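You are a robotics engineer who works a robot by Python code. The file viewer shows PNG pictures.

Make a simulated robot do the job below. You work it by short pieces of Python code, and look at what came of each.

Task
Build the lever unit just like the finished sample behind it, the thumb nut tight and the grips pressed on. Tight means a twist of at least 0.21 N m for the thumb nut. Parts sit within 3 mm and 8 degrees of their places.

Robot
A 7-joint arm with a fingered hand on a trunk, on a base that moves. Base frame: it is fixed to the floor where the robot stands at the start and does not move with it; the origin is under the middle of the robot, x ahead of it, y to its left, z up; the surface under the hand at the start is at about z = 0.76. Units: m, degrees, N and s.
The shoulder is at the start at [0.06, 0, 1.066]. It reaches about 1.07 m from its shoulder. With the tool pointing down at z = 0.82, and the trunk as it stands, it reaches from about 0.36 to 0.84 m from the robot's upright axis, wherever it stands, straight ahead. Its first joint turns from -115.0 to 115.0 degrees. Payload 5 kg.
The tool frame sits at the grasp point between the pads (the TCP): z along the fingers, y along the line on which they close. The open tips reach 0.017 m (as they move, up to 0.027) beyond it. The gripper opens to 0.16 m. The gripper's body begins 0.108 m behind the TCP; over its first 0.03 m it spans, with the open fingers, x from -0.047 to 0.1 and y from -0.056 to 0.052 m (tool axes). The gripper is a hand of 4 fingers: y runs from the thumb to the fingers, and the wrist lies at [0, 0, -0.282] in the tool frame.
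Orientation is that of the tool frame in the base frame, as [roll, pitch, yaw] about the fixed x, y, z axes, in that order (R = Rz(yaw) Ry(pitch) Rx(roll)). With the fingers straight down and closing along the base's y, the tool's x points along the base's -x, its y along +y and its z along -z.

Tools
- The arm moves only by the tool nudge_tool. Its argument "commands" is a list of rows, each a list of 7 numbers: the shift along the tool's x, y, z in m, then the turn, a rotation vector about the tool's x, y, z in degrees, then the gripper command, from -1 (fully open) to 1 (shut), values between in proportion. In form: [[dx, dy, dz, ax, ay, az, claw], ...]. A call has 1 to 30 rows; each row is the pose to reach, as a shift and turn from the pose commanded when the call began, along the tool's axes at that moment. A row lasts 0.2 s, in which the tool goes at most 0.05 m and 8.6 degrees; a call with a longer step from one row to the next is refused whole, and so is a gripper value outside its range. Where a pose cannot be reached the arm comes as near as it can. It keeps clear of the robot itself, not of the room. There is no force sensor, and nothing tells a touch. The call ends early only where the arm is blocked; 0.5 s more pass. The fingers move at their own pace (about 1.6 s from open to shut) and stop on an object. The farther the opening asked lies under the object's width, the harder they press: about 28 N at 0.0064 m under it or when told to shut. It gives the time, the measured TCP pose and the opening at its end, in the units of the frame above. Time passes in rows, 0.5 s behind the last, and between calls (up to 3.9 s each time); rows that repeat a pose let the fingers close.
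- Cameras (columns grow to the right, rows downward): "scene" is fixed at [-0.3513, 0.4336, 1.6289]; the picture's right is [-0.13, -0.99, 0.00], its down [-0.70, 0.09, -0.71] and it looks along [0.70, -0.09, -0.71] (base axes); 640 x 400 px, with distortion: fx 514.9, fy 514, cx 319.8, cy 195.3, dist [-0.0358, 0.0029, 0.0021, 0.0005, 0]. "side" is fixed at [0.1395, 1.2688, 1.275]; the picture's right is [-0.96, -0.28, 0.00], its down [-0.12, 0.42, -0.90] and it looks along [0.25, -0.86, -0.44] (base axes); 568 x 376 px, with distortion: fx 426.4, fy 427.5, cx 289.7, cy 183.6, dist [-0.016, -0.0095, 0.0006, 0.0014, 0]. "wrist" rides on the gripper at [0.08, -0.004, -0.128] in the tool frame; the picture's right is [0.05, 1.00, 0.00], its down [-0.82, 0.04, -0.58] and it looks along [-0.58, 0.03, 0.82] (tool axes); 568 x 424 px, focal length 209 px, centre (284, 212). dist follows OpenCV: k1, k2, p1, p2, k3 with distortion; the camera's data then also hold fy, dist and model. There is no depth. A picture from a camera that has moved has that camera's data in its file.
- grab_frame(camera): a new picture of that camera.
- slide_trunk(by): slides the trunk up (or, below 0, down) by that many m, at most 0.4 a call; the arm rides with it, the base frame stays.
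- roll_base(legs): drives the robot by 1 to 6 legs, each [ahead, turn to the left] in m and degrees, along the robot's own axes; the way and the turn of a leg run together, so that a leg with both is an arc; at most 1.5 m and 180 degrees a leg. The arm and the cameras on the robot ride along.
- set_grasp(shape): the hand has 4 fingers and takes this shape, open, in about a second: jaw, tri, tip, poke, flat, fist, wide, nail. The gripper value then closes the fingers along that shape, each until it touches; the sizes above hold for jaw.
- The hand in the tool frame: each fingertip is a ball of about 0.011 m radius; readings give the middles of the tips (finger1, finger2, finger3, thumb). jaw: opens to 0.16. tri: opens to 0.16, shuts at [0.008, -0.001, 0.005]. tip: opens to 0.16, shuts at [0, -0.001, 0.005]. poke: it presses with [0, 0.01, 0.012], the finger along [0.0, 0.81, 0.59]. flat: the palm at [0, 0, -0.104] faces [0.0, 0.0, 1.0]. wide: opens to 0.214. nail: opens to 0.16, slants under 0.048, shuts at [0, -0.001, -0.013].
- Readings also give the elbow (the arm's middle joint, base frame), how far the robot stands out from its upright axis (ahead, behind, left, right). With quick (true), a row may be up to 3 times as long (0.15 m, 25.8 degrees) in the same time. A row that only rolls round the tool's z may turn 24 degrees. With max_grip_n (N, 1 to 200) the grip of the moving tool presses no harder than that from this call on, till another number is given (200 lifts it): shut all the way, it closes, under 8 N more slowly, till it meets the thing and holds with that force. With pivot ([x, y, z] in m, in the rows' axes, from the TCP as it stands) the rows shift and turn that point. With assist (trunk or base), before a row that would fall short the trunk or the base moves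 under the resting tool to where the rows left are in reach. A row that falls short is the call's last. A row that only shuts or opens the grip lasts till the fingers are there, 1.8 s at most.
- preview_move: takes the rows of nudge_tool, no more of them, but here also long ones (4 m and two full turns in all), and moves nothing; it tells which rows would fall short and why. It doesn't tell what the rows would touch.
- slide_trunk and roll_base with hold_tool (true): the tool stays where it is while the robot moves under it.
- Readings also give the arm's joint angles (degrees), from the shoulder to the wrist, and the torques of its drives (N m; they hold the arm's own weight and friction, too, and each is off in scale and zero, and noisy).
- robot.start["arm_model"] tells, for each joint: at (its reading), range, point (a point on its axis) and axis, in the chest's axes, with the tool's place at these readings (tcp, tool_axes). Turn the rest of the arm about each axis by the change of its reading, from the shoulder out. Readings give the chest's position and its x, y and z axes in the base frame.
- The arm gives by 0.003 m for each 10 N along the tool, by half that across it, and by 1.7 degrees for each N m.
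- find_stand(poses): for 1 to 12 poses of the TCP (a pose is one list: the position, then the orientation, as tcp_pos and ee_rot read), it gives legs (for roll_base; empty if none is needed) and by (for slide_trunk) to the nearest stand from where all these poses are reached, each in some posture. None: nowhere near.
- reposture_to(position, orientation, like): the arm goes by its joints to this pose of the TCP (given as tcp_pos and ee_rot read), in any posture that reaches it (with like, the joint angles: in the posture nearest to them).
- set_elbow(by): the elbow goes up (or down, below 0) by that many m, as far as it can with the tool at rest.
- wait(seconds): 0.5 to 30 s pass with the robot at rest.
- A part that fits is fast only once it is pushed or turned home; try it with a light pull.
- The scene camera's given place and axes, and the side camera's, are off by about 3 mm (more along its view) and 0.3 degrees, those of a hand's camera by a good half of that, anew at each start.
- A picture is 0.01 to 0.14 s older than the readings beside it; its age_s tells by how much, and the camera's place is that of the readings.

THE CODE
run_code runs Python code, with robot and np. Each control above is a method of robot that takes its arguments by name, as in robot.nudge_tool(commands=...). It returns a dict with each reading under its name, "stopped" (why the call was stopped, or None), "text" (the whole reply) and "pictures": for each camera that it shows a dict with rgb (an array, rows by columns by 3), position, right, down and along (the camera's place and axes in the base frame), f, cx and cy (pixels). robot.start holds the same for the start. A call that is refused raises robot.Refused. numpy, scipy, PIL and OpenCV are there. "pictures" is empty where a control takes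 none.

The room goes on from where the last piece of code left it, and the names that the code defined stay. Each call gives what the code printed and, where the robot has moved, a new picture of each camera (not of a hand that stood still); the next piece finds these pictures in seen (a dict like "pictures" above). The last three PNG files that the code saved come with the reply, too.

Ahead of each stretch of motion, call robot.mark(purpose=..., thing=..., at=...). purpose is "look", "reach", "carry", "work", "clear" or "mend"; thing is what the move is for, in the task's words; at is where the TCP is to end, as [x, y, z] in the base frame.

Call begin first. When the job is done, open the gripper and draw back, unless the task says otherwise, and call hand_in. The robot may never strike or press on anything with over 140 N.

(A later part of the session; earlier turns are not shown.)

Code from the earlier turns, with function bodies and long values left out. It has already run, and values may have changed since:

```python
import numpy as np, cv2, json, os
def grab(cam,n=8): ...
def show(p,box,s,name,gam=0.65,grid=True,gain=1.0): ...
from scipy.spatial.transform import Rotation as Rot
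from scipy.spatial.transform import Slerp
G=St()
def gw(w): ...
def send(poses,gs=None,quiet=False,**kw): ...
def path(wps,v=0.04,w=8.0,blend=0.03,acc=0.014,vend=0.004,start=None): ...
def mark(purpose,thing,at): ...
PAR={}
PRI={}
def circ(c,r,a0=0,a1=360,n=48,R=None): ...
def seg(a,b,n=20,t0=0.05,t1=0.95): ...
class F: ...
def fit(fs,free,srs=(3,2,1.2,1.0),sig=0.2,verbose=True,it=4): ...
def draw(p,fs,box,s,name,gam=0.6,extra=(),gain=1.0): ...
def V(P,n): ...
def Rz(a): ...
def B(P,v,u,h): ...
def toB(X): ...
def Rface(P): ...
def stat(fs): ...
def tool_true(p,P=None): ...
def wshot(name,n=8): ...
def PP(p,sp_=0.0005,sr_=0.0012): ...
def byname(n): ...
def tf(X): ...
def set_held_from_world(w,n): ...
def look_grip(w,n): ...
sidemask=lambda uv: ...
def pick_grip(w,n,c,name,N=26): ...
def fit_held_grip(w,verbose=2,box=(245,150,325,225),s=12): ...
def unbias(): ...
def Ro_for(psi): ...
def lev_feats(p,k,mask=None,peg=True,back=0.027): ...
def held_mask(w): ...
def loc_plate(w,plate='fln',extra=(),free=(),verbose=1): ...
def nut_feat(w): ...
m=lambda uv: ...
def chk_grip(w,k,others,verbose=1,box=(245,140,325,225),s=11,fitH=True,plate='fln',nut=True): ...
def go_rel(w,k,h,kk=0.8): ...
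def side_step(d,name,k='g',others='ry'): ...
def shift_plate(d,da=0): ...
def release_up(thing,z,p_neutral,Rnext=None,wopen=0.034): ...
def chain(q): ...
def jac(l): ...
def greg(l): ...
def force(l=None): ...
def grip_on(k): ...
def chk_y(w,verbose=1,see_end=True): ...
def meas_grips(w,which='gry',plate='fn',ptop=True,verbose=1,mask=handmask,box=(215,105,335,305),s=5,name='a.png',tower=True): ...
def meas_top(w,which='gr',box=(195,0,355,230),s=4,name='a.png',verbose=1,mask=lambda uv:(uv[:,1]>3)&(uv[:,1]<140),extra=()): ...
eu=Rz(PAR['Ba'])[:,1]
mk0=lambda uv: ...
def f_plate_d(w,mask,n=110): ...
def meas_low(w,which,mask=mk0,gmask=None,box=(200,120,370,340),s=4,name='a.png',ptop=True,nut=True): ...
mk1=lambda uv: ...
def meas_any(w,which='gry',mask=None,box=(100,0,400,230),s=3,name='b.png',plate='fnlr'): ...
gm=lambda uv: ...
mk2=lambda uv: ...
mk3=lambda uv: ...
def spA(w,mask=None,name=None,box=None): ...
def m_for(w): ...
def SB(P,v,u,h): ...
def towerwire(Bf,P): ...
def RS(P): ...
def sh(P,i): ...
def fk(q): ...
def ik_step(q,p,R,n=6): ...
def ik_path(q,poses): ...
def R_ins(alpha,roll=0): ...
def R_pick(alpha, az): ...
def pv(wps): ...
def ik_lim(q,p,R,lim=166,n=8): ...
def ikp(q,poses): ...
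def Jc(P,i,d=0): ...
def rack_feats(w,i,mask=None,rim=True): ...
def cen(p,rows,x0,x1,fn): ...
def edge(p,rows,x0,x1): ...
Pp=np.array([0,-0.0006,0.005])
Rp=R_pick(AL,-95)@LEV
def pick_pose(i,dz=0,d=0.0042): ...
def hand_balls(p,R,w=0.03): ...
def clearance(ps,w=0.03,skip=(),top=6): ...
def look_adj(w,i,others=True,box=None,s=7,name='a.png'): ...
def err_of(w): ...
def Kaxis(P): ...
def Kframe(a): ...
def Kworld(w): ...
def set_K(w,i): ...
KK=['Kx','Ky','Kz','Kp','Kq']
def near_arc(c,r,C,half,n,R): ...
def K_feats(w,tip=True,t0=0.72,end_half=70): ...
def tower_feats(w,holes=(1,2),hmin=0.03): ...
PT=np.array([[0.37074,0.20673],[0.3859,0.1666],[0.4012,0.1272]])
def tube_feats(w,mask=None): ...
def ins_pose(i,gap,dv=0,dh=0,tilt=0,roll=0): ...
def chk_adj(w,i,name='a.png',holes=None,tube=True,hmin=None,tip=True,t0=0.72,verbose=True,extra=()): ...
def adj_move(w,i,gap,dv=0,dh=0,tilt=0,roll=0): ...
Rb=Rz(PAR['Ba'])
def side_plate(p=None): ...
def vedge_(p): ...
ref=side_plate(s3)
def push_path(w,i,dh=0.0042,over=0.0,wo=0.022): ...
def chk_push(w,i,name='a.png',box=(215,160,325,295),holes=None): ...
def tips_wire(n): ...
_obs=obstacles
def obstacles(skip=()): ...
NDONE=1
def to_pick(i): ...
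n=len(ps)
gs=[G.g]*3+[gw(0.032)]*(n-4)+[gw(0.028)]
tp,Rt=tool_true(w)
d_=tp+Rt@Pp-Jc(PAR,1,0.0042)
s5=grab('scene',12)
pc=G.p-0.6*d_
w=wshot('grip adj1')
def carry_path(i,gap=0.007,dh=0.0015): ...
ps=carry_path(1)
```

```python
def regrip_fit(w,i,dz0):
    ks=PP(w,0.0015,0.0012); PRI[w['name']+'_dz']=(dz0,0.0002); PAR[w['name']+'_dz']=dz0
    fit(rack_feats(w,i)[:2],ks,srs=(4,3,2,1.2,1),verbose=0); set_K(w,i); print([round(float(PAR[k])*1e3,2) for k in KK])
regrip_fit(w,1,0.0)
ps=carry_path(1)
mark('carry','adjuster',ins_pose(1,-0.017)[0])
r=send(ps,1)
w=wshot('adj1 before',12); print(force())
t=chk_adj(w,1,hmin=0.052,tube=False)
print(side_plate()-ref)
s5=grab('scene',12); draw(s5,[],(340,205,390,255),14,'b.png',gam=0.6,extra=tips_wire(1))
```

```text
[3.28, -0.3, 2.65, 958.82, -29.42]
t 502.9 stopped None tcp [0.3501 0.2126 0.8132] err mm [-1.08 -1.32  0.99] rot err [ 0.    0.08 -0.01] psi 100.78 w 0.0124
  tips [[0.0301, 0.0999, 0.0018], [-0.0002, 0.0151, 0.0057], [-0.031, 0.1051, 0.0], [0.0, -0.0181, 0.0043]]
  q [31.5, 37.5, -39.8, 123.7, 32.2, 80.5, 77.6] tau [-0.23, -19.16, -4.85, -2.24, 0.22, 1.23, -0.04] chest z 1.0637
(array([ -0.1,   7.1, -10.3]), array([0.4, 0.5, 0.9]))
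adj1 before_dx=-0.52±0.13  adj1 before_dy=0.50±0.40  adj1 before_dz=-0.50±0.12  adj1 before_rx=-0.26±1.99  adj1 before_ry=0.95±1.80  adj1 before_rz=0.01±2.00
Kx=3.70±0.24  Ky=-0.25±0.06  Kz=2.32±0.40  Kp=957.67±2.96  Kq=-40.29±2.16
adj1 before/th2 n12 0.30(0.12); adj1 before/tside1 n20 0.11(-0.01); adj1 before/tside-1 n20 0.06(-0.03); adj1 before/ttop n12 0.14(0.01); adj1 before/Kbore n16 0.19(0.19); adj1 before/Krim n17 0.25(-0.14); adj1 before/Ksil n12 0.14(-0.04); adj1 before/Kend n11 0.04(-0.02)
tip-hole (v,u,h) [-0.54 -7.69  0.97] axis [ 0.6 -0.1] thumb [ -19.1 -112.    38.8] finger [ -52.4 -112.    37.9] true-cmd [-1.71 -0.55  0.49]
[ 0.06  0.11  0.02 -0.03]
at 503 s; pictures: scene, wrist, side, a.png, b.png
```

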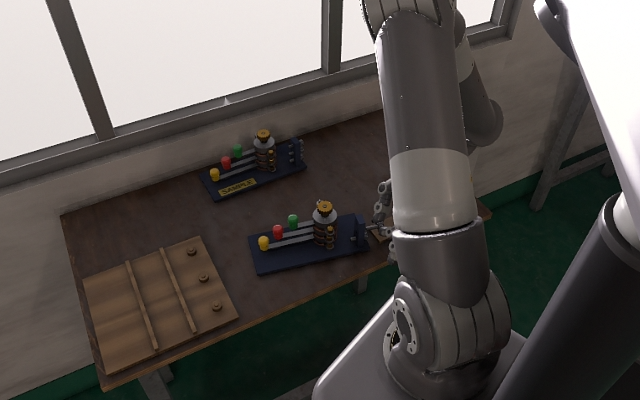

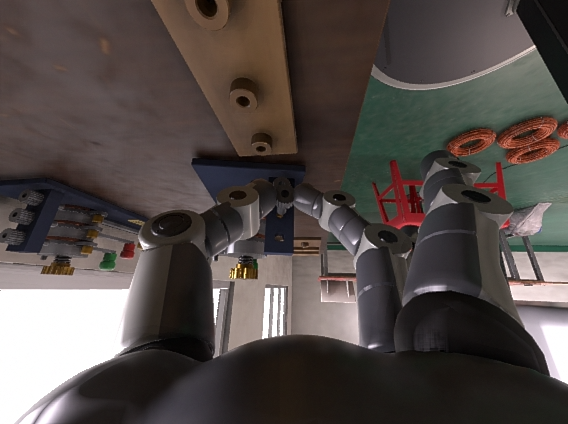

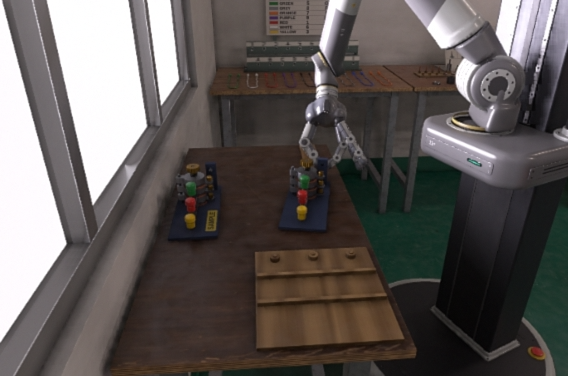

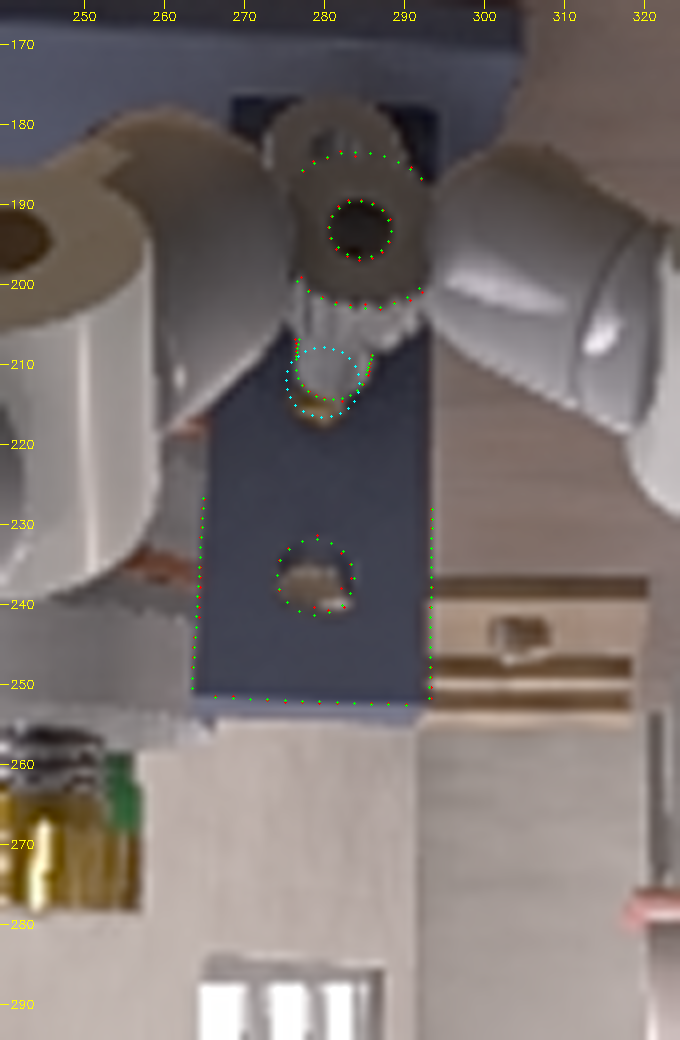

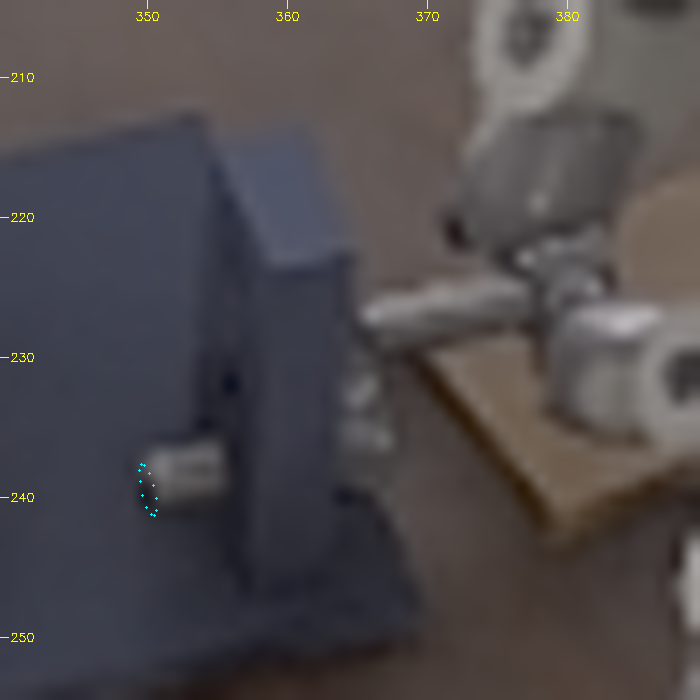

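```python
p1=G.p+Rb@(np.array([0,-0.0018,0.0002])-t)
mark('carry','adjuster',p1)
r=send([(G.p+(p1-G.p)*s_,G.R.copy()) for s_ in(0.35,0.75,1.0)],1)
w=wshot('adj1 mouth',12); print(force()); t=chk_adj(w,1,hmin=0.052,tube=False)
show(w,(262,195,302,230),22,'b.png',gam=0.5,gain=1.6)
```

```text
t 503.8 stopped None tcp [0.3508 0.2195 0.8119] err mm [ 0.05 -0.27  0.48] rot err [-0.04 -0.02  0.03] psi 100.81 w 0.0124
  tips [[0.0301, 0.0999, 0.0018], [-0.0002, 0.0151, 0.0057], [-0.031, 0.1051, 0.0], [0.0, -0.0181, 0.0043]]
  q [30.6, 37.3, -39.8, 124.2, 32.9, 80.0, 78.1] tau [-0.28, -19.13, -4.52, -1.76, 0.28, 1.11, 0.02] chest z 1.0637
(array([  0.1,   7.5, -11.7]), array([0.4, 0.5, 0.9]))
adj1 mouth_dx=-1.08±0.12  adj1 mouth_dy=-1.30±0.42  adj1 mouth_dz=-1.37±0.11  adj1 mouth_rx=0.29±1.99  adj1 mouth_ry=-1.06±1.81  adj1 mouth_rz=0.05±2.00
Kx=3.74±0.23  Ky=-0.26±0.06  Kz=2.29±0.39  Kp=963.97±3.05  Kq=-39.06±2.17
adj1 mouth/th2 n10 0.73(0.73); adj1 mouth/tside1 n20 0.16(-0.01); adj1 mouth/tside-1 n19 0.19(0.06); adj1 mouth/ttop n12 0.06(-0.01); adj1 mouth/Kbore n16 0.19(0.19); adj1 mouth/Krim n18 0.19(-0.03); adj1 mouth/Ksil n12 0.14(-0.05); adj1 mouth/Kend n11 0.10(-0.01)
tip-hole (v,u,h) [ 0.4  -2.68 -0.97] axis [0.5 0.3] thumb [ -18.1 -106.9   36.8] finger [ -51.4 -106.9   35.7] true-cmd [-1.27 -1.39 -0.89]
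at 504 s; pictures: scene, wrist, side, a.png, b.png
```

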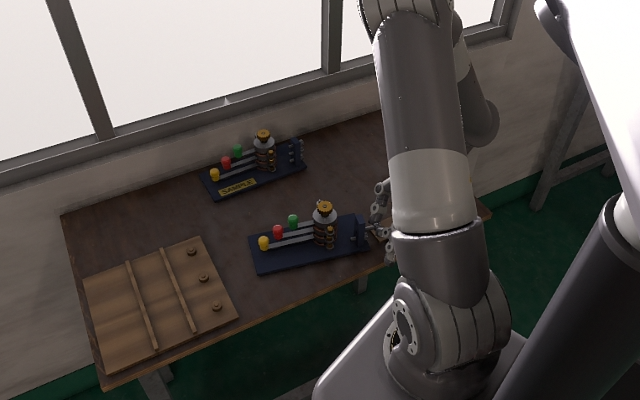

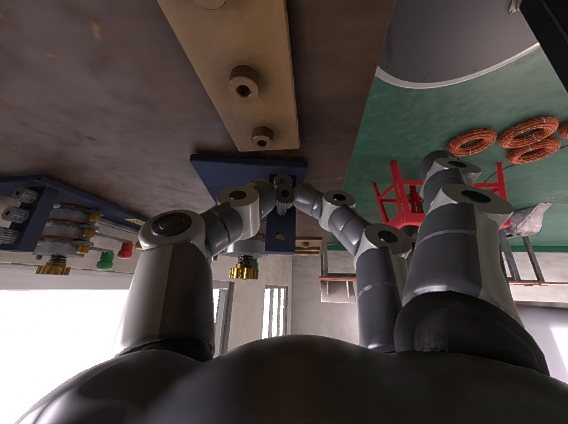

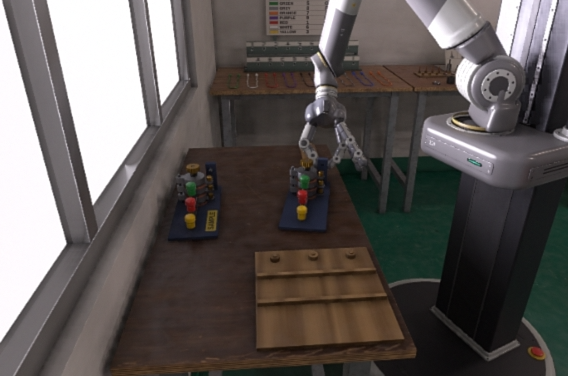

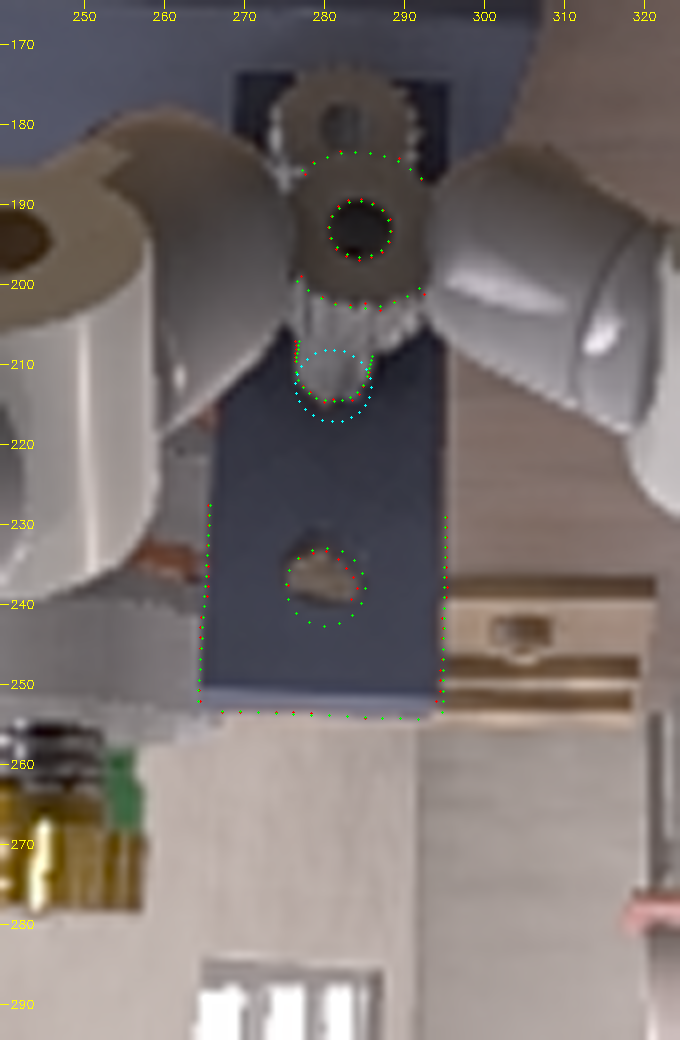

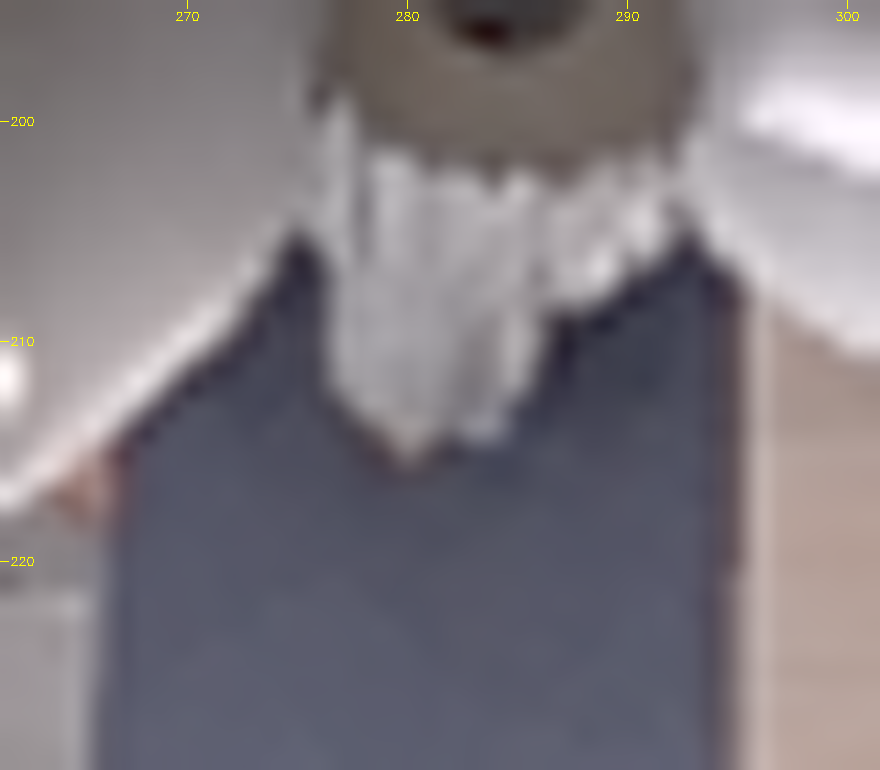

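```python
def chk_adj2(w,i,name='a.png',tip=True,t0=0.72,box=(245,150,325,265),s=9,held=True,mask=None,hmin=None):
    ks=PP(w,0.002,0.002); n=w['name']; best=None
    hm=hmin if hmin is not None else {1:0.052,2:0.012}[i]
    def feats():
        g=tower_feats(w,[j for j in range(i+1,3)],hm)
        if i==2:
            for f in g[:2]: f.mask=lambda uv:(uv[:,1]<176)|(uv[:,1]>221)
        g.append(F(w,lambda P,C:seg(B(P,P['tv']-P['tw'],P['tu0'],P['th']),B(P,P['tv']+P['tw'],P['tu0'],P['th']),10,0.15,0.8),name='ttopfar'))
        g.append(F(w,lambda P,C:seg(B(P,-P['v0'],-P['u0'],0),B(P,P['v1'],-P['u0'],0),30,0.03,0.97),name='plr',w=0.5,mask=lambda uv:uv[:,1]<175))
        g.append(F(w,lambda P,C:seg(B(P,P['tv']-P['tw'],P['tu1'],0),B(P,P['tv']+P['tw'],P['tu1'],0),14,0.03,0.97),name='foot',w=0.7,mask=lambda uv:(uv[:,1]<177)&(np.abs(np.linspace(-1,1,len(uv)))>0.65)))
        if mask is not None:
            for f in g: f.mask=mask
        return g
    for dz in(-0.002,-0.001,0,0.001,0.002):
        PP(w,0.002,0.002); PAR[n+'_dz']=dz-0.0005; PAR[n+'_dx']=-0.0009; g=feats(); fit(g,ks,srs=(1.5,1.2,1),verbose=0)
        sc_=sum((f.w*np.exp(-(f.res(PAR)/f.w/0.5)**2)).sum() for f in g)
        if best is None or sc_>best[0]: best=(sc_,{k:PAR[k] for k in ks},g)
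    PAR.update(best[1]); g=best[2]; k_=[]; t=None
    tp,Rt=tool_true(w)
    if held:
        k_=K_feats(w,tip,t0); fit(k_,KK,srs=(2,1.5,1),verbose=0)
        c,R=Kworld(w)(PAR); t=toB(c+R[:,2]*(PAR['aL']+PAR['aS']))-[PAR['tv'],PAR['tu1'],PAR['h1']+i*PAR['hp']]
        print('tip-hole (v,u,h)',(t*1e3).round(2),'axis',np.degrees(Rz(PAR['Ba']).T@R[:,2])[[0,2]].round(1))
    stat(g+k_); print('thumb',(toB(tp+Rt@w['tips'][3])*1e3).round(1),'true-cmd',((toB(tp)-toB(w['cp']))*1e3).round(2),'d',[round(float(PAR[k])*1e3,2) for k in ks])
    ex=[circ(B(PAR,PAR['tv'],PAR['tu1'],PAR['h1']+i*PAR['hp']),PAR['th_r'],n=24,R=Rface(PAR))[0]]
    for j in range(i): ex+=[circ(B(PAR,PAR['tv'],PAR['tu1']-PAR['aL'],PAR['h1']+j*PAR['hp']),r_,n=20,R=Rface(PAR))[0] for r_ in(PAR['ab'],PAR['aRt'])]
    draw(w,g+k_,box,s,name,extra=ex); return t
t=chk_adj2(byname('adj1 before'),1,name='b.png')
t=chk_adj2(w,1)
```

```text
tip-hole (v,u,h) [-0.57 -7.38  0.88] axis [ 0.6 -0.1]
adj1 before/th2 n12 0.30(0.14); adj1 before/tside1 n20 0.11(0.01); adj1 before/tside-1 n20 0.08(-0.05); adj1 before/ttop n12 0.10(-0.04); adj1 before/ttopfar n10 0.13(0.10); adj1 before/plr n30 0.15(-0.08); adj1 before/foot n3 0.67(0.67); adj1 before/Kbore n16 0.19(0.19); adj1 before/Krim n17 0.25(-0.14); adj1 before/Ksil n12 0.14(-0.04); adj1 before/Kend n11 0.04(-0.02)
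thumb [ -19.2 -111.7   38.8] true-cmd [-1.73 -0.24  0.42] d [-0.59, 0.8, -0.57, -1.12, 1.18, -0.11]
tip-hole (v,u,h) [ 0.33 -1.69  1.04] axis [0.5 0.2]
adj1 mouth/th2 n14 0.33(0.33); adj1 mouth/tside1 n20 0.16(0.03); adj1 mouth/tside-1 n20 0.16(0.00); adj1 mouth/ttop n12 0.12(-0.08); adj1 mouth/ttopfar n10 0.11(0.11); adj1 mouth/plr n29 0.40(-0.33); adj1 mouth/foot n6 0.30(0.30); adj1 mouth/Kbore n16 0.19(0.19); adj1 mouth/Krim n18 0.19(-0.03); adj1 mouth/Ksil n12 0.14(-0.05); adj1 mouth/Kend n11 0.10(-0.01)
thumb [ -18.2 -105.9   38.8] true-cmd [-1.31 -0.38  1.16] d [-1.28, -0.32, 0.68, -0.93, -1.47, 0.64]
at 504 s; pictures: b.png, a.png
```

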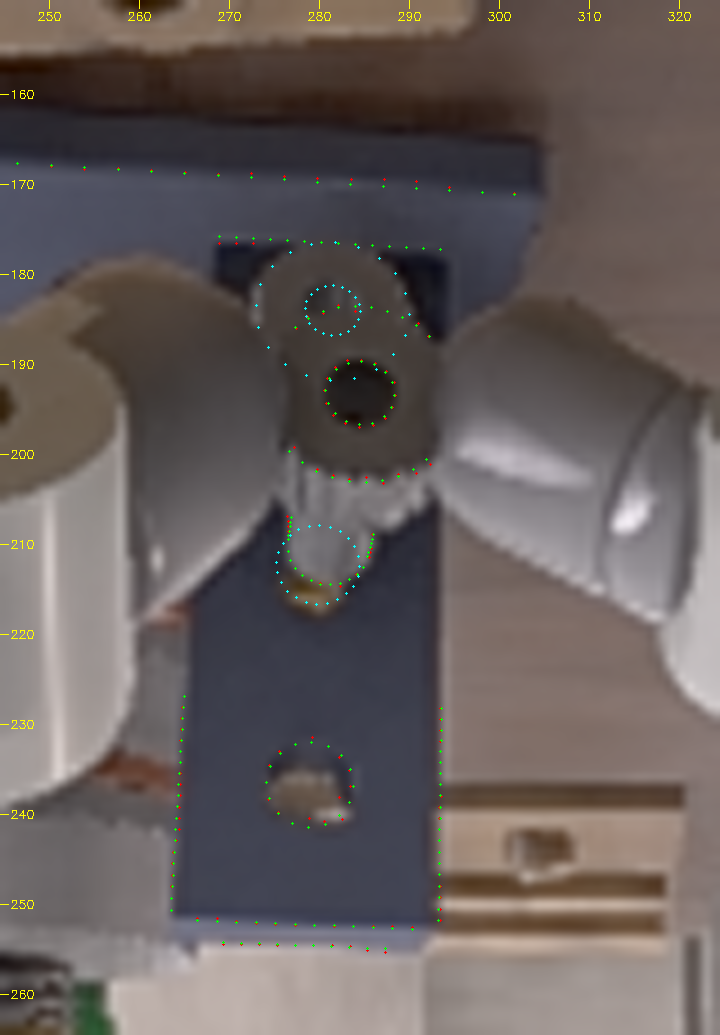

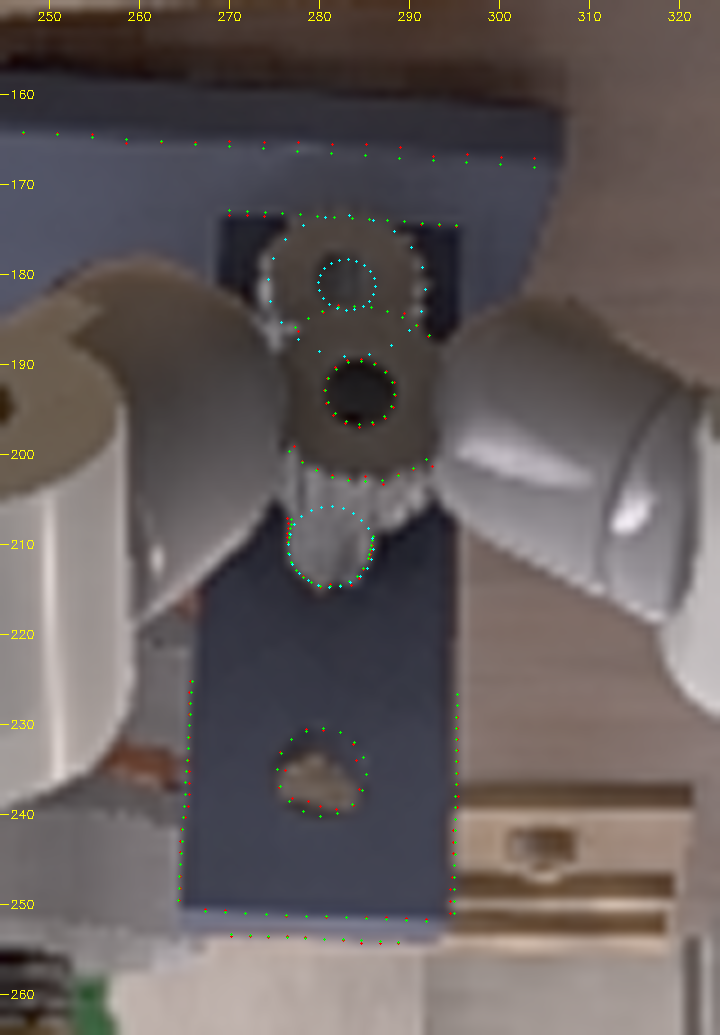

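```python
PRI['Kp']=(PAR['Kp'],0.003); PRI['Kq']=(PAR['Kq'],0.003)
p0=G.p+Rb@np.array([-0.0002,0.0005,-0.0008]); p1=p0+eu*0.0052
mark('carry','adjuster',p1)
r=send([(p0,G.R.copy())]+[(p0+(p1-p0)*s_,G.R.copy()) for s_ in(0.3,0.65,1.0)],1)
w=wshot('adj1 in 1',12); print(force()); t=chk_adj2(w,1,tip=False); print(side_plate()-ref)
```

```text
t 505.1 stopped None tcp [0.3507 0.2255 0.8116] err mm [0.98 0.13 1.03] rot err [-0.07  0.04  0.01] psi 100.80 w 0.0124
  tips [[0.0301, 0.0999, 0.0018], [-0.0002, 0.0151, 0.0057], [-0.031, 0.1051, 0.0], [0.0, -0.0181, 0.0043]]
  q [29.9, 37.1, -39.7, 124.7, 33.5, 79.5, 78.4] tau [-0.12, -19.3, -4.74, -1.78, 0.28, 1.02, -0.05] chest z 1.0637
(array([  0.1,   7. , -11.6]), array([0.4, 0.5, 0.9]))
tip-hole (v,u,h) [-0.03  4.03 -0.09] axis [0.4 0.2]
adj1 in 1/th2 n12 0.40(0.08); adj1 in 1/tside1 n20 0.13(0.08); adj1 in 1/tside-1 n20 0.09(-0.08); adj1 in 1/ttop n12 0.11(-0.00); adj1 in 1/ttopfar n10 0.15(0.15); adj1 in 1/plr n27 0.47(-0.47); adj1 in 1/foot n6 0.29(0.29); adj1 in 1/Kbore n16 0.20(0.20); adj1 in 1/Krim n19 0.29(-0.19)
thumb [ -18.5 -100.5   37.8] true-cmd [-1.39 -0.67  0.96] d [-2.24, -1.01, -0.07, -0.39, -2.47, 2.23]
[-0.01  0.11  0.06 -0.02]
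at 505 s; pictures: scene, wrist, side, a.png
```

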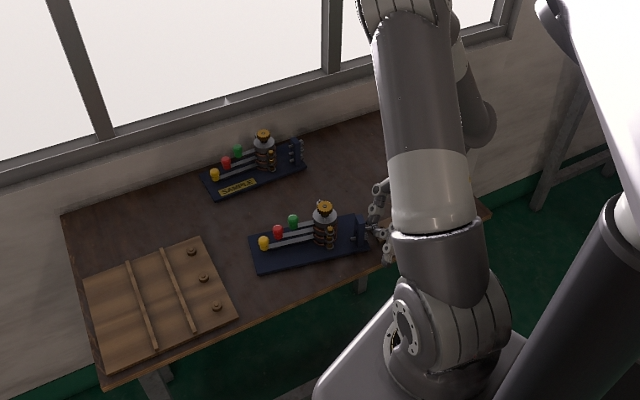

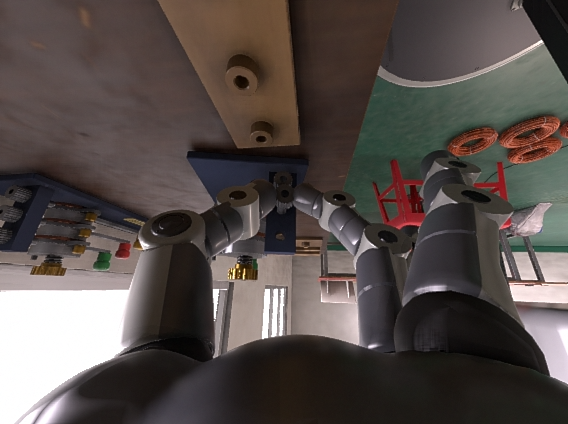

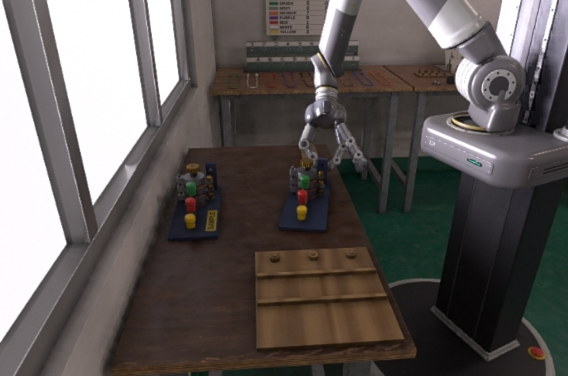

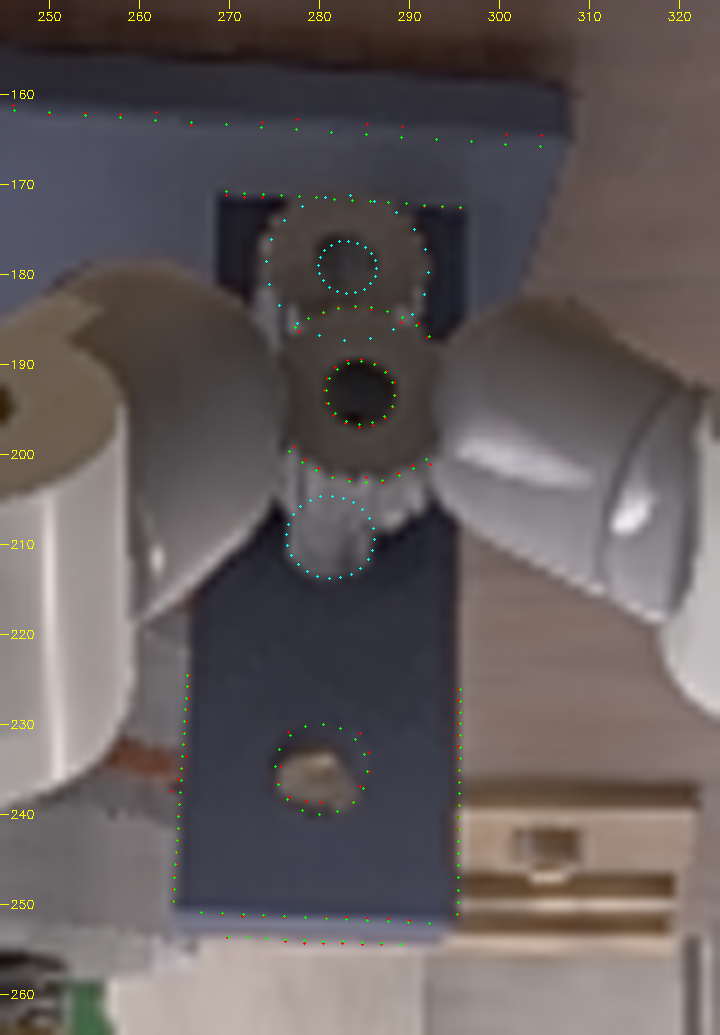

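```python
p1=G.p+eu*0.0125
mark('carry','adjuster',p1)
ps=path([(p1,G.R.copy())],v=0.004,acc=0.003,vend=0.0015)
r=send(ps,1)
w=wshot('adj1 in 2',12); print(force()); t=chk_adj2(w,1,tip=False,hmin=0.056); print(side_plate()-ref)
def push_path(w,i,dh=0.0045,over=0.0005,wo=0.022):
    tp,Rt=tool_true(w); e=w['cp']-tp; R=G.R.copy(); th=np.array([0,-wo/2-0.013,0.004])
    c,Rk=Kworld(w)(PAR); uh=toB(c)[1]; hh=PAR['h1']+i*PAR['hp']+dh
    t0=toB(tp+Rt@th); at=lambda v,u,h:B(PAR,v,u,h)-Rt@th+0.8*e
    ub=uh-0.0128-0.006
    wps=[(at(t0[0],ub+0.002,hh),R),(at((t0[0]+PAR['tv'])/2,ub-0.001,hh),R),(at(PAR['tv'],ub,hh),R,0.008),(at(PAR['tv'],PAR['tu1']-PAR['aL']-0.0128+over,hh),R,0.004)]
    ps=[(G.p.copy(),R)]*2+path(wps,v=0.009,acc=0.005,blend=0.002,vend=0.0015)
    return ps,[gw(0.019),gw(wo)]+[gw(wo)]*(len(ps)-2),th
ps,gs,th=push_path(w,1)
print([(toB(p+R@th-(w['cp']-tool_true(w)[0]))*1e3).round(1).tolist() for p,R in ps])
```

```text
t 506.1 stopped None tcp [0.3475 0.2369 0.8115] err mm [-0.17 -0.85  0.89] rot err [-0.13  0.06  0.08] psi 100.87 w 0.0124
  tips [[0.0301, 0.0999, 0.0018], [-0.0002, 0.0151, 0.0057], [-0.0306, 0.1061, 0.0], [0.0, -0.0181, 0.0043]]
  q [28.4, 36.5, -39.6, 125.7, 34.6, 78.6, 79.3] tau [0.35, -18.23, -4.56, -1.99, 0.24, 1.08, -0.03] chest z 1.0637
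(array([ -0.1,   7.1, -11.5]), array([0.4, 0.5, 0.9]))
tip-hole (v,u,h) [ 0.46 15.97  0.22] axis [0.4 0.1]
adj1 in 2/th2 n9 0.51(-0.25); adj1 in 2/tside1 n20 0.10(0.01); adj1 in 2/tside-1 n20 0.15(0.03); adj1 in 2/ttop n12 0.06(-0.05); adj1 in 2/ttopfar n10 0.66(0.66); adj1 in 2/plr n23 0.38(-0.24); adj1 in 2/foot n6 0.11(0.11); adj1 in 2/Kbore n16 0.20(0.20); adj1 in 2/Krim n18 0.26(-0.02)
thumb [-18.  -88.4  38.1] true-cmd [-0.92 -1.11  1.25] d [-0.57, -0.39, 0.36, -1.14, -1.91, 0.51]
[ 0.04  0.11  0.07 -0.01]
[[-12.1, -88.4, 38.3], [-12.1, -88.4, 38.3], [-12.2, -95.9, 39.6], [-12.2, -104.2, 41.1], [-15.3, -110.8, 42.1], [-23.5, -112.8, 42.1], [-31.0, -112.5, 42.1], [-35.9, -110.9, 42.1], [-36.1, -107.1, 42.1], [-36.1, -103.4, 42.1], [-36.1, -99.6, 42.1], [-36.1, -96.5, 42.1]]
at 506 s; pictures: scene, wrist, side, a.png
```

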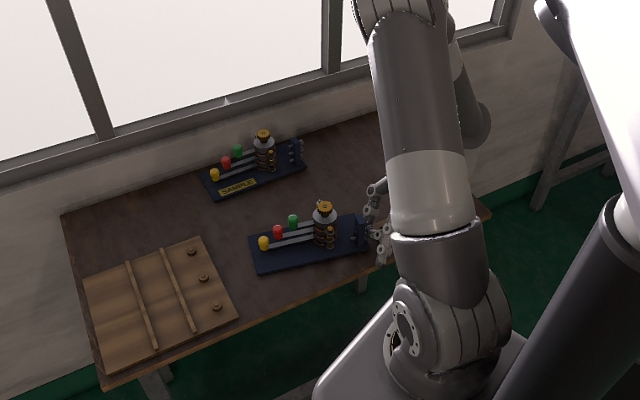

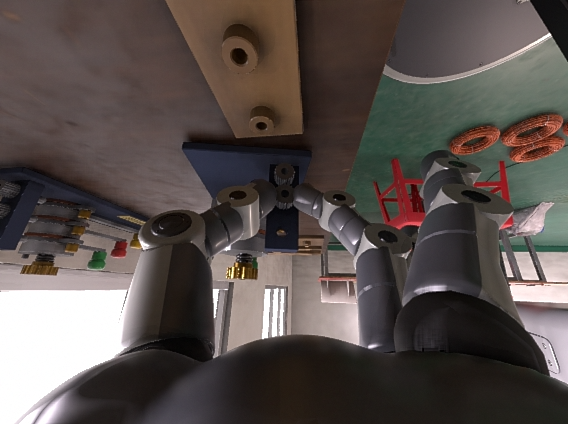

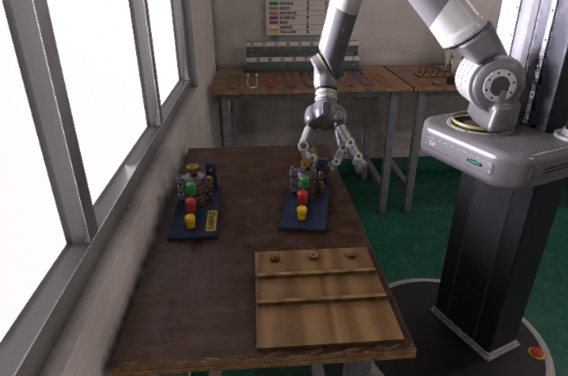

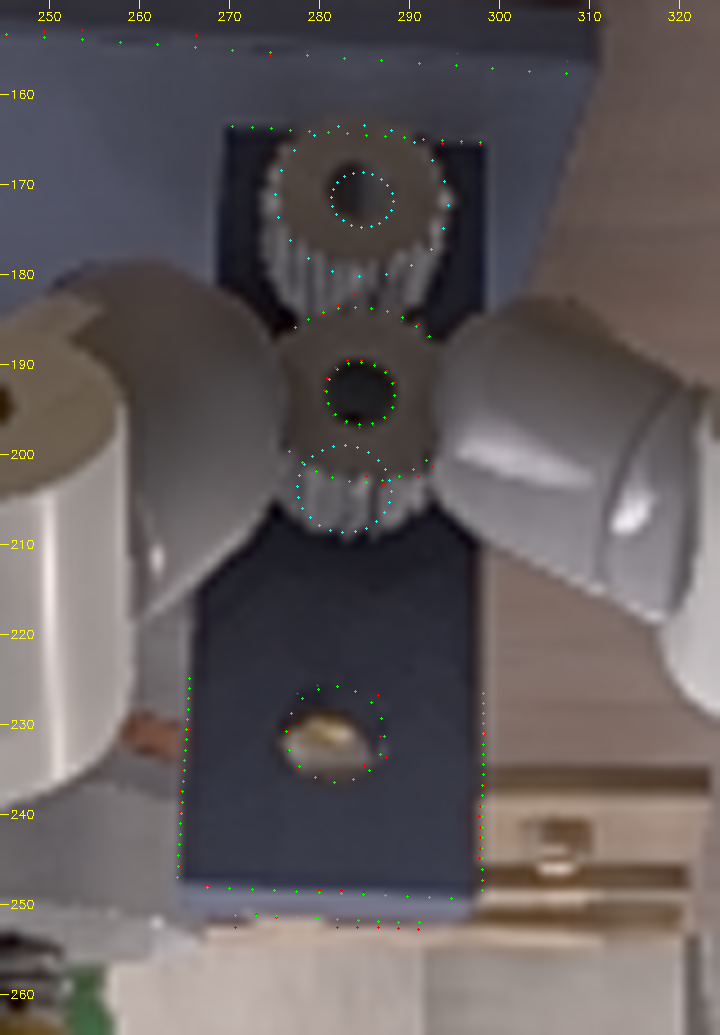

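```python
mark('work','adjuster',ps[-1][0])
r=send(ps,gs)
w=wshot('adj1 pushed',12); print(force()); print(side_plate()-ref)
s5=grab('scene',16); draw(s5,[],(340,210,380,250),18,'b.png',gam=0.6,extra=tips_wire(2))
show(w,(215,140,325,270),8,'a.png',gam=0.55)
```

```text
t 509.5 stopped None tcp [0.3262 0.2236 0.817 ] err mm [ 0.92 -2.4   2.56] rot err [-0.21 -0.02 -0.23] psi 100.56 w 0.0225
  tips [[0.0297, 0.1245, -0.0141], [0.0002, 0.0202, 0.0057], [-0.0304, 0.1251, -0.0148], [0.0001, -0.0225, 0.0043]]
  q [29.6, 34.8, -41.1, 128.6, 33.1, 78.0, 77.3] tau [-1.99, -18.42, -2.31, -0.43, 0.27, 1.92, -0.11] chest z 1.0637
(array([ -0.6,  12.2, -12.2]), array([0.4, 0.6, 1. ]))
[0.03 0.08 0.02 0.  ]
at 510 s; pictures: scene, wrist, side, b.png, a.png
```

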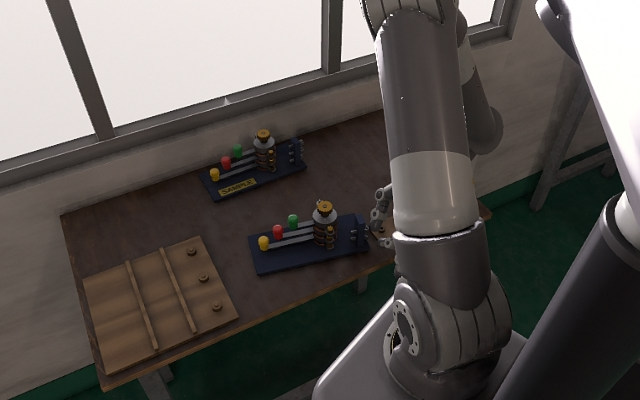

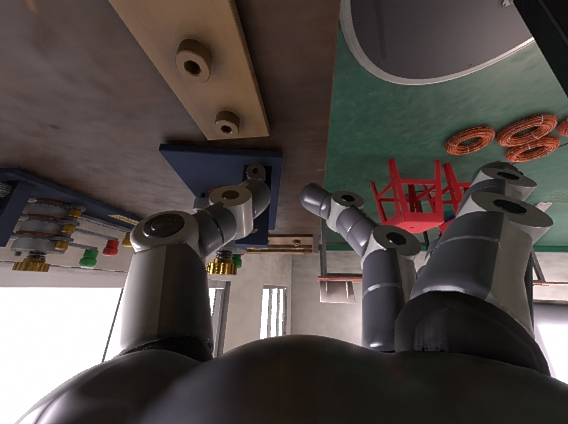

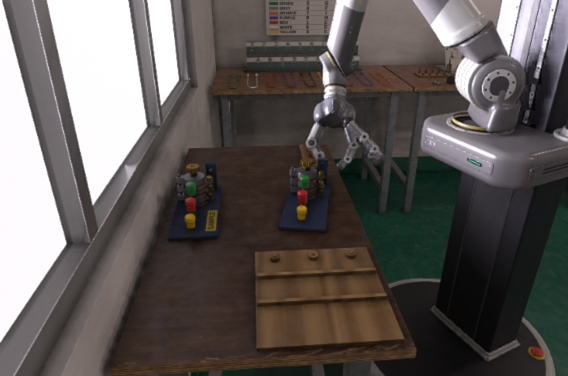

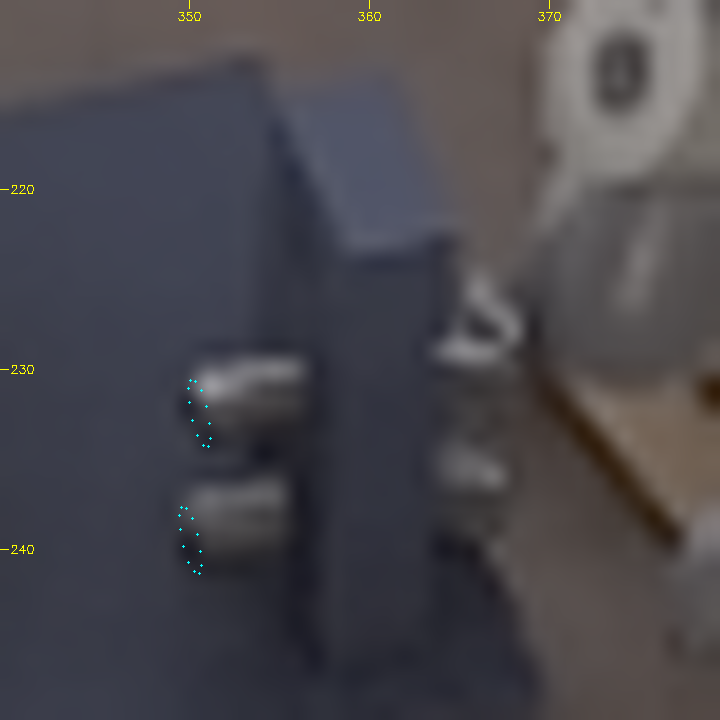

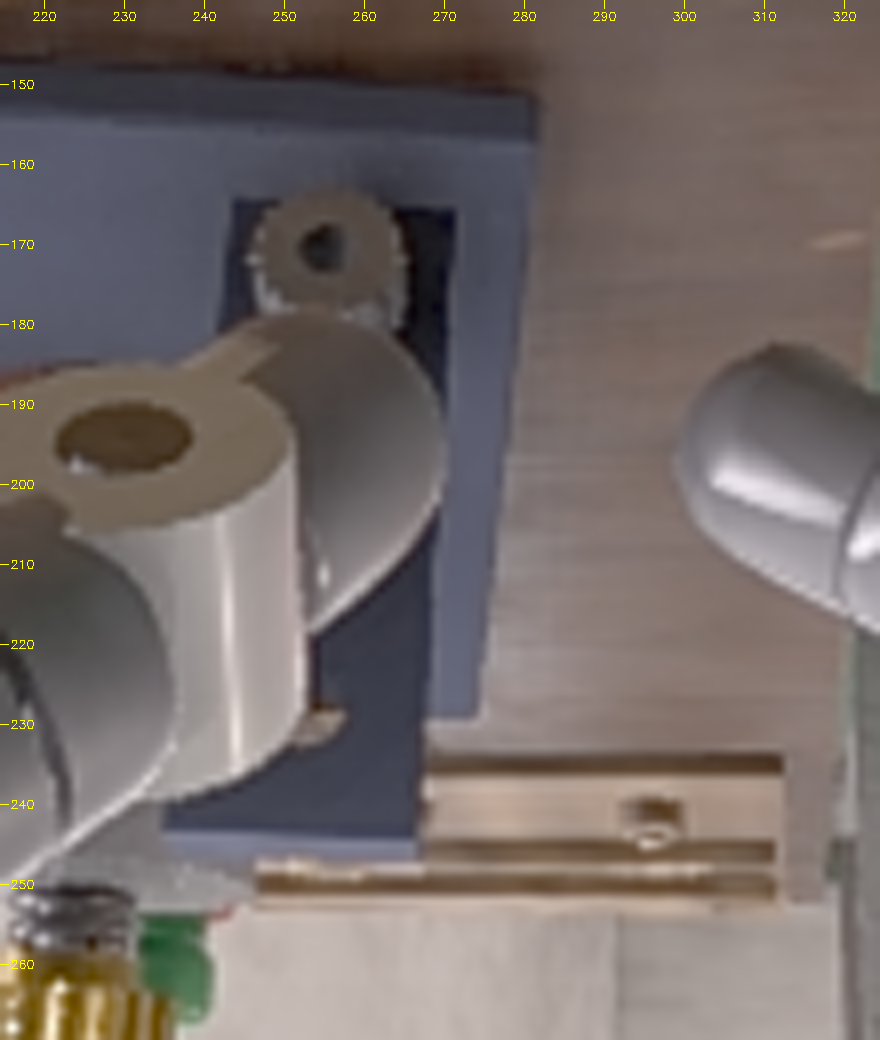

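```python
NDONE=2
ps=to_pick(2); clearance(ps[1:],w=0.03,skip=(0,1),top=6); t_=pv(ps)['text']; print(t_[:60])
assert t_.startswith('every row')
mark('reach','adjuster',ps[-1][0])
n=len(ps); gs=[G.g]*3+[gw(0.032)]*(n-4)+[gw(0.028)]
r=send(ps,gs)
w=wshot('at adj2'); print(force())
fs=look_adj(w,2,s=6,box=(215,120,345,250))
tp,Rt=tool_true(w); d_=tp+Rt@Pp-Jc(PAR,2,0.0042); print('pinch point - target',(d_*1e3).round(2))
```

```text
[(('thu', 'adj2'), 6.6, 18), (('fin', 'adj2'), 7.4, 18), (('nailt', 'adj2'), 11.6, 17), (('nailf', 'adj2'), 11.7, 17), (('thu', 'head1'), 12.0, 0), (('nailt', 'head1'), 14.2, 0)]
every row is in reach
fingertips at the last pose, as now be
t 514.0 stopped None tcp [0.4485 0.0061 0.8083] err mm [-0.85 -0.51  2.3 ] rot err [0.12 0.16 0.15] psi 82.69 w 0.0262
  tips [[0.0298, 0.1217, -0.012], [0.0007, 0.0158, 0.0032], [-0.0299, 0.121, -0.0115], [0.0001, -0.023, 0.002]]
  q [-10.9, 83.3, -71.9, 109.9, 18.8, 48.0, 154.2] tau [0.31, -20.86, -14.63, 3.01, -0.92, -0.61, -0.27] chest z 1.0638
(array([ 3.2, -6.5, -3.4]), array([0.4, 0.8, 0.7]))
at adj2_dx=-1.03±0.08  at adj2_dy=-0.29±0.27  at adj2_dz=-0.31±0.59  at adj2_rx=0.04±1.20  at adj2_ry=-0.00±1.20  at adj2_rz=-0.00±1.20
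at adj2/bore2 n14 0.16(-0.16); at adj2/rim2 n35 0.19(0.09)
true-cmd [-1.88 -0.78  1.99] head top in tool [ 2.41 -2.06  3.09]
pinch point - target [-1.57  0.02  1.18]
at 514 s; pictures: scene, wrist, side, a.png
```

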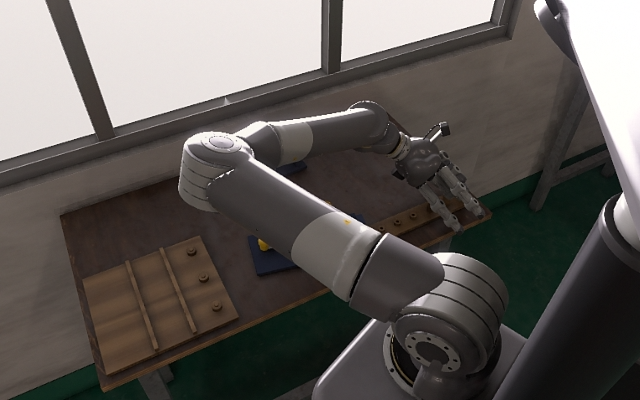

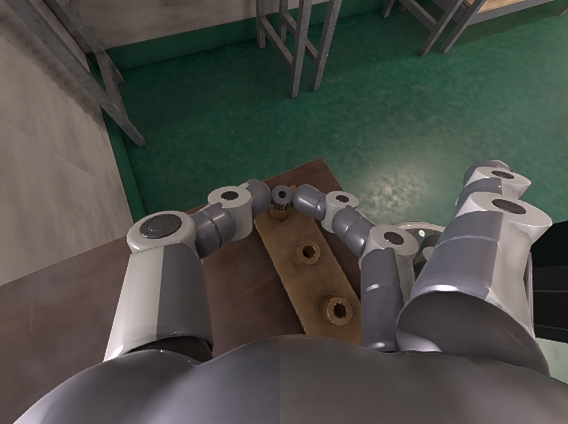

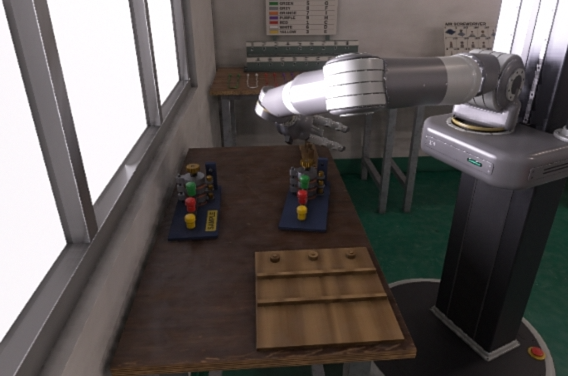

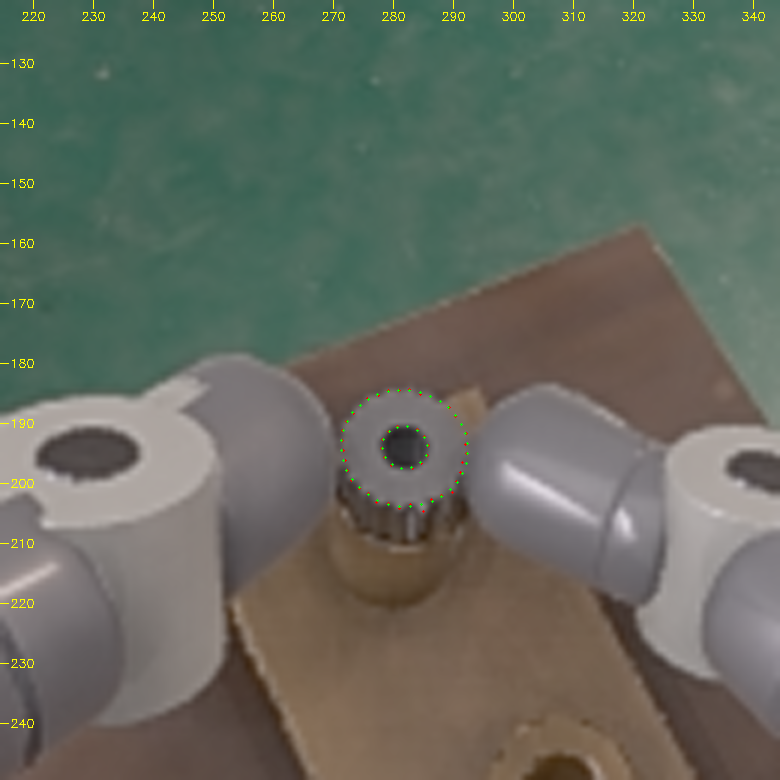

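```python
w=wshot('at adj2 b')
fs=look_adj(w,2,s=6,box=(235,160,335,240),name='b.png')
tp,Rt=tool_true(w); d_=tp+Rt@Pp-Jc(PAR,2,0.0042); print('pinch point - target',(d_*1e3).round(2)); dz0=PAR['at adj2 b_dz']
pc=G.p-0.7*d_
r=send([(pc,Rp)]*8,[G.g]+[1]*7,max_grip_n=14)
w=wshot('grip adj2'); regrip_fit(w,2,dz0)
draw(w,rack_feats(w,2)[:2],(235,160,335,240),8,'a.png'); print(force())
ps=carry_path(2); print(len(ps)); clearance(ps[4:],w=0.012,skip=(0,1,2),top=8)
print([(toB(p+R@(V(PAR,'K')+Kaxis(PAR)*0.037))*1e3).round(0).tolist() for p,R in ps]); print(pv(ps)['text'][:60])
```

```text
at adj2 b_dx=-1.09±0.08  at adj2 b_dy=-0.28±0.27  at adj2 b_dz=-0.28±0.60  at adj2 b_rx=0.04±1.20  at adj2 b_ry=-0.00±1.20  at adj2 b_rz=-0.00±1.20
at adj2 b/bore2 n14 0.16(-0.16); at adj2 b/rim2 n35 0.21(0.07)
true-cmd [-1.93 -0.77  2.01] head top in tool [ 2.4  -2.12  3.11]
pinch point - target [-1.63  0.04  1.2 ]
t 516.6 stopped None tcp [0.4504 0.0078 0.8077] err mm [-0.1   1.24  2.5 ] rot err [0.16 0.11 0.06] psi 82.61 w 0.0104
  tips [[0.0297, 0.0969, 0.0045], [0.0003, 0.015, 0.0063], [-0.0299, 0.096, 0.0038], [-0.0001, -0.019, 0.0045]]
  q [-10.9, 83.3, -71.9, 109.7, 18.7, 48.3, 154.2] tau [0.32, -20.57, -14.62, 2.95, -1.07, -0.51, -0.17] chest z 1.0638
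[3.36, -0.68, 3.41, 957.94, -32.35]
(array([ 2.7, -6.1, -2.7]), array([0.4, 0.8, 0.7]))
23
[(('nailt', 'head1'), 20.3, 18), (('nailf', 'head1'), 20.8, 18), (('thu', 'head1'), 22.2, 18), (('fin', 'head1'), 22.6, 18), (('thu', 'tower'), 25.9, 18), (('fin', 'tower'), 27.5, 18), (('nailt', 'tower'), 27.8, 18), (('nailf', 'tower'), 28.6, 18)]
[[29.0, -340.0, 6.0], [29.0, -340.0, 14.0], [29.0, -340.0, 22.0], [29.0, -340.0, 30.0], [28.0, -333.0, 35.0], [25.0, -317.0, 39.0], [21.0, -300.0, 43.0], [17.0, -282.0, 47.0], [13.0, -265.0, 50.0], [9.0, -249.0, 51.0], [5.0, -233.0, 52.0], [1.0, -218.0, 53.0], [-4.0, -202.0, 54.0], [-8.0, -187.0, 56.0], [-12.0, -172.0, 58.0], [-17.0, -157.0, 60.0], [-22.0, -142.0, 62.0], [-26.0, -128.0, 65.0], [-31.0, -114.0, 67.0], [-34.0, -103.0, 68.0], [-35.0, -95.0, 66.0], [-35.0, -86.0, 63.0], [-35.0, -79.0, 61.0]]
every row is in reach
fingertips at the last pose, as now be
at 517 s; pictures: scene, wrist, side, b.png, a.png
```

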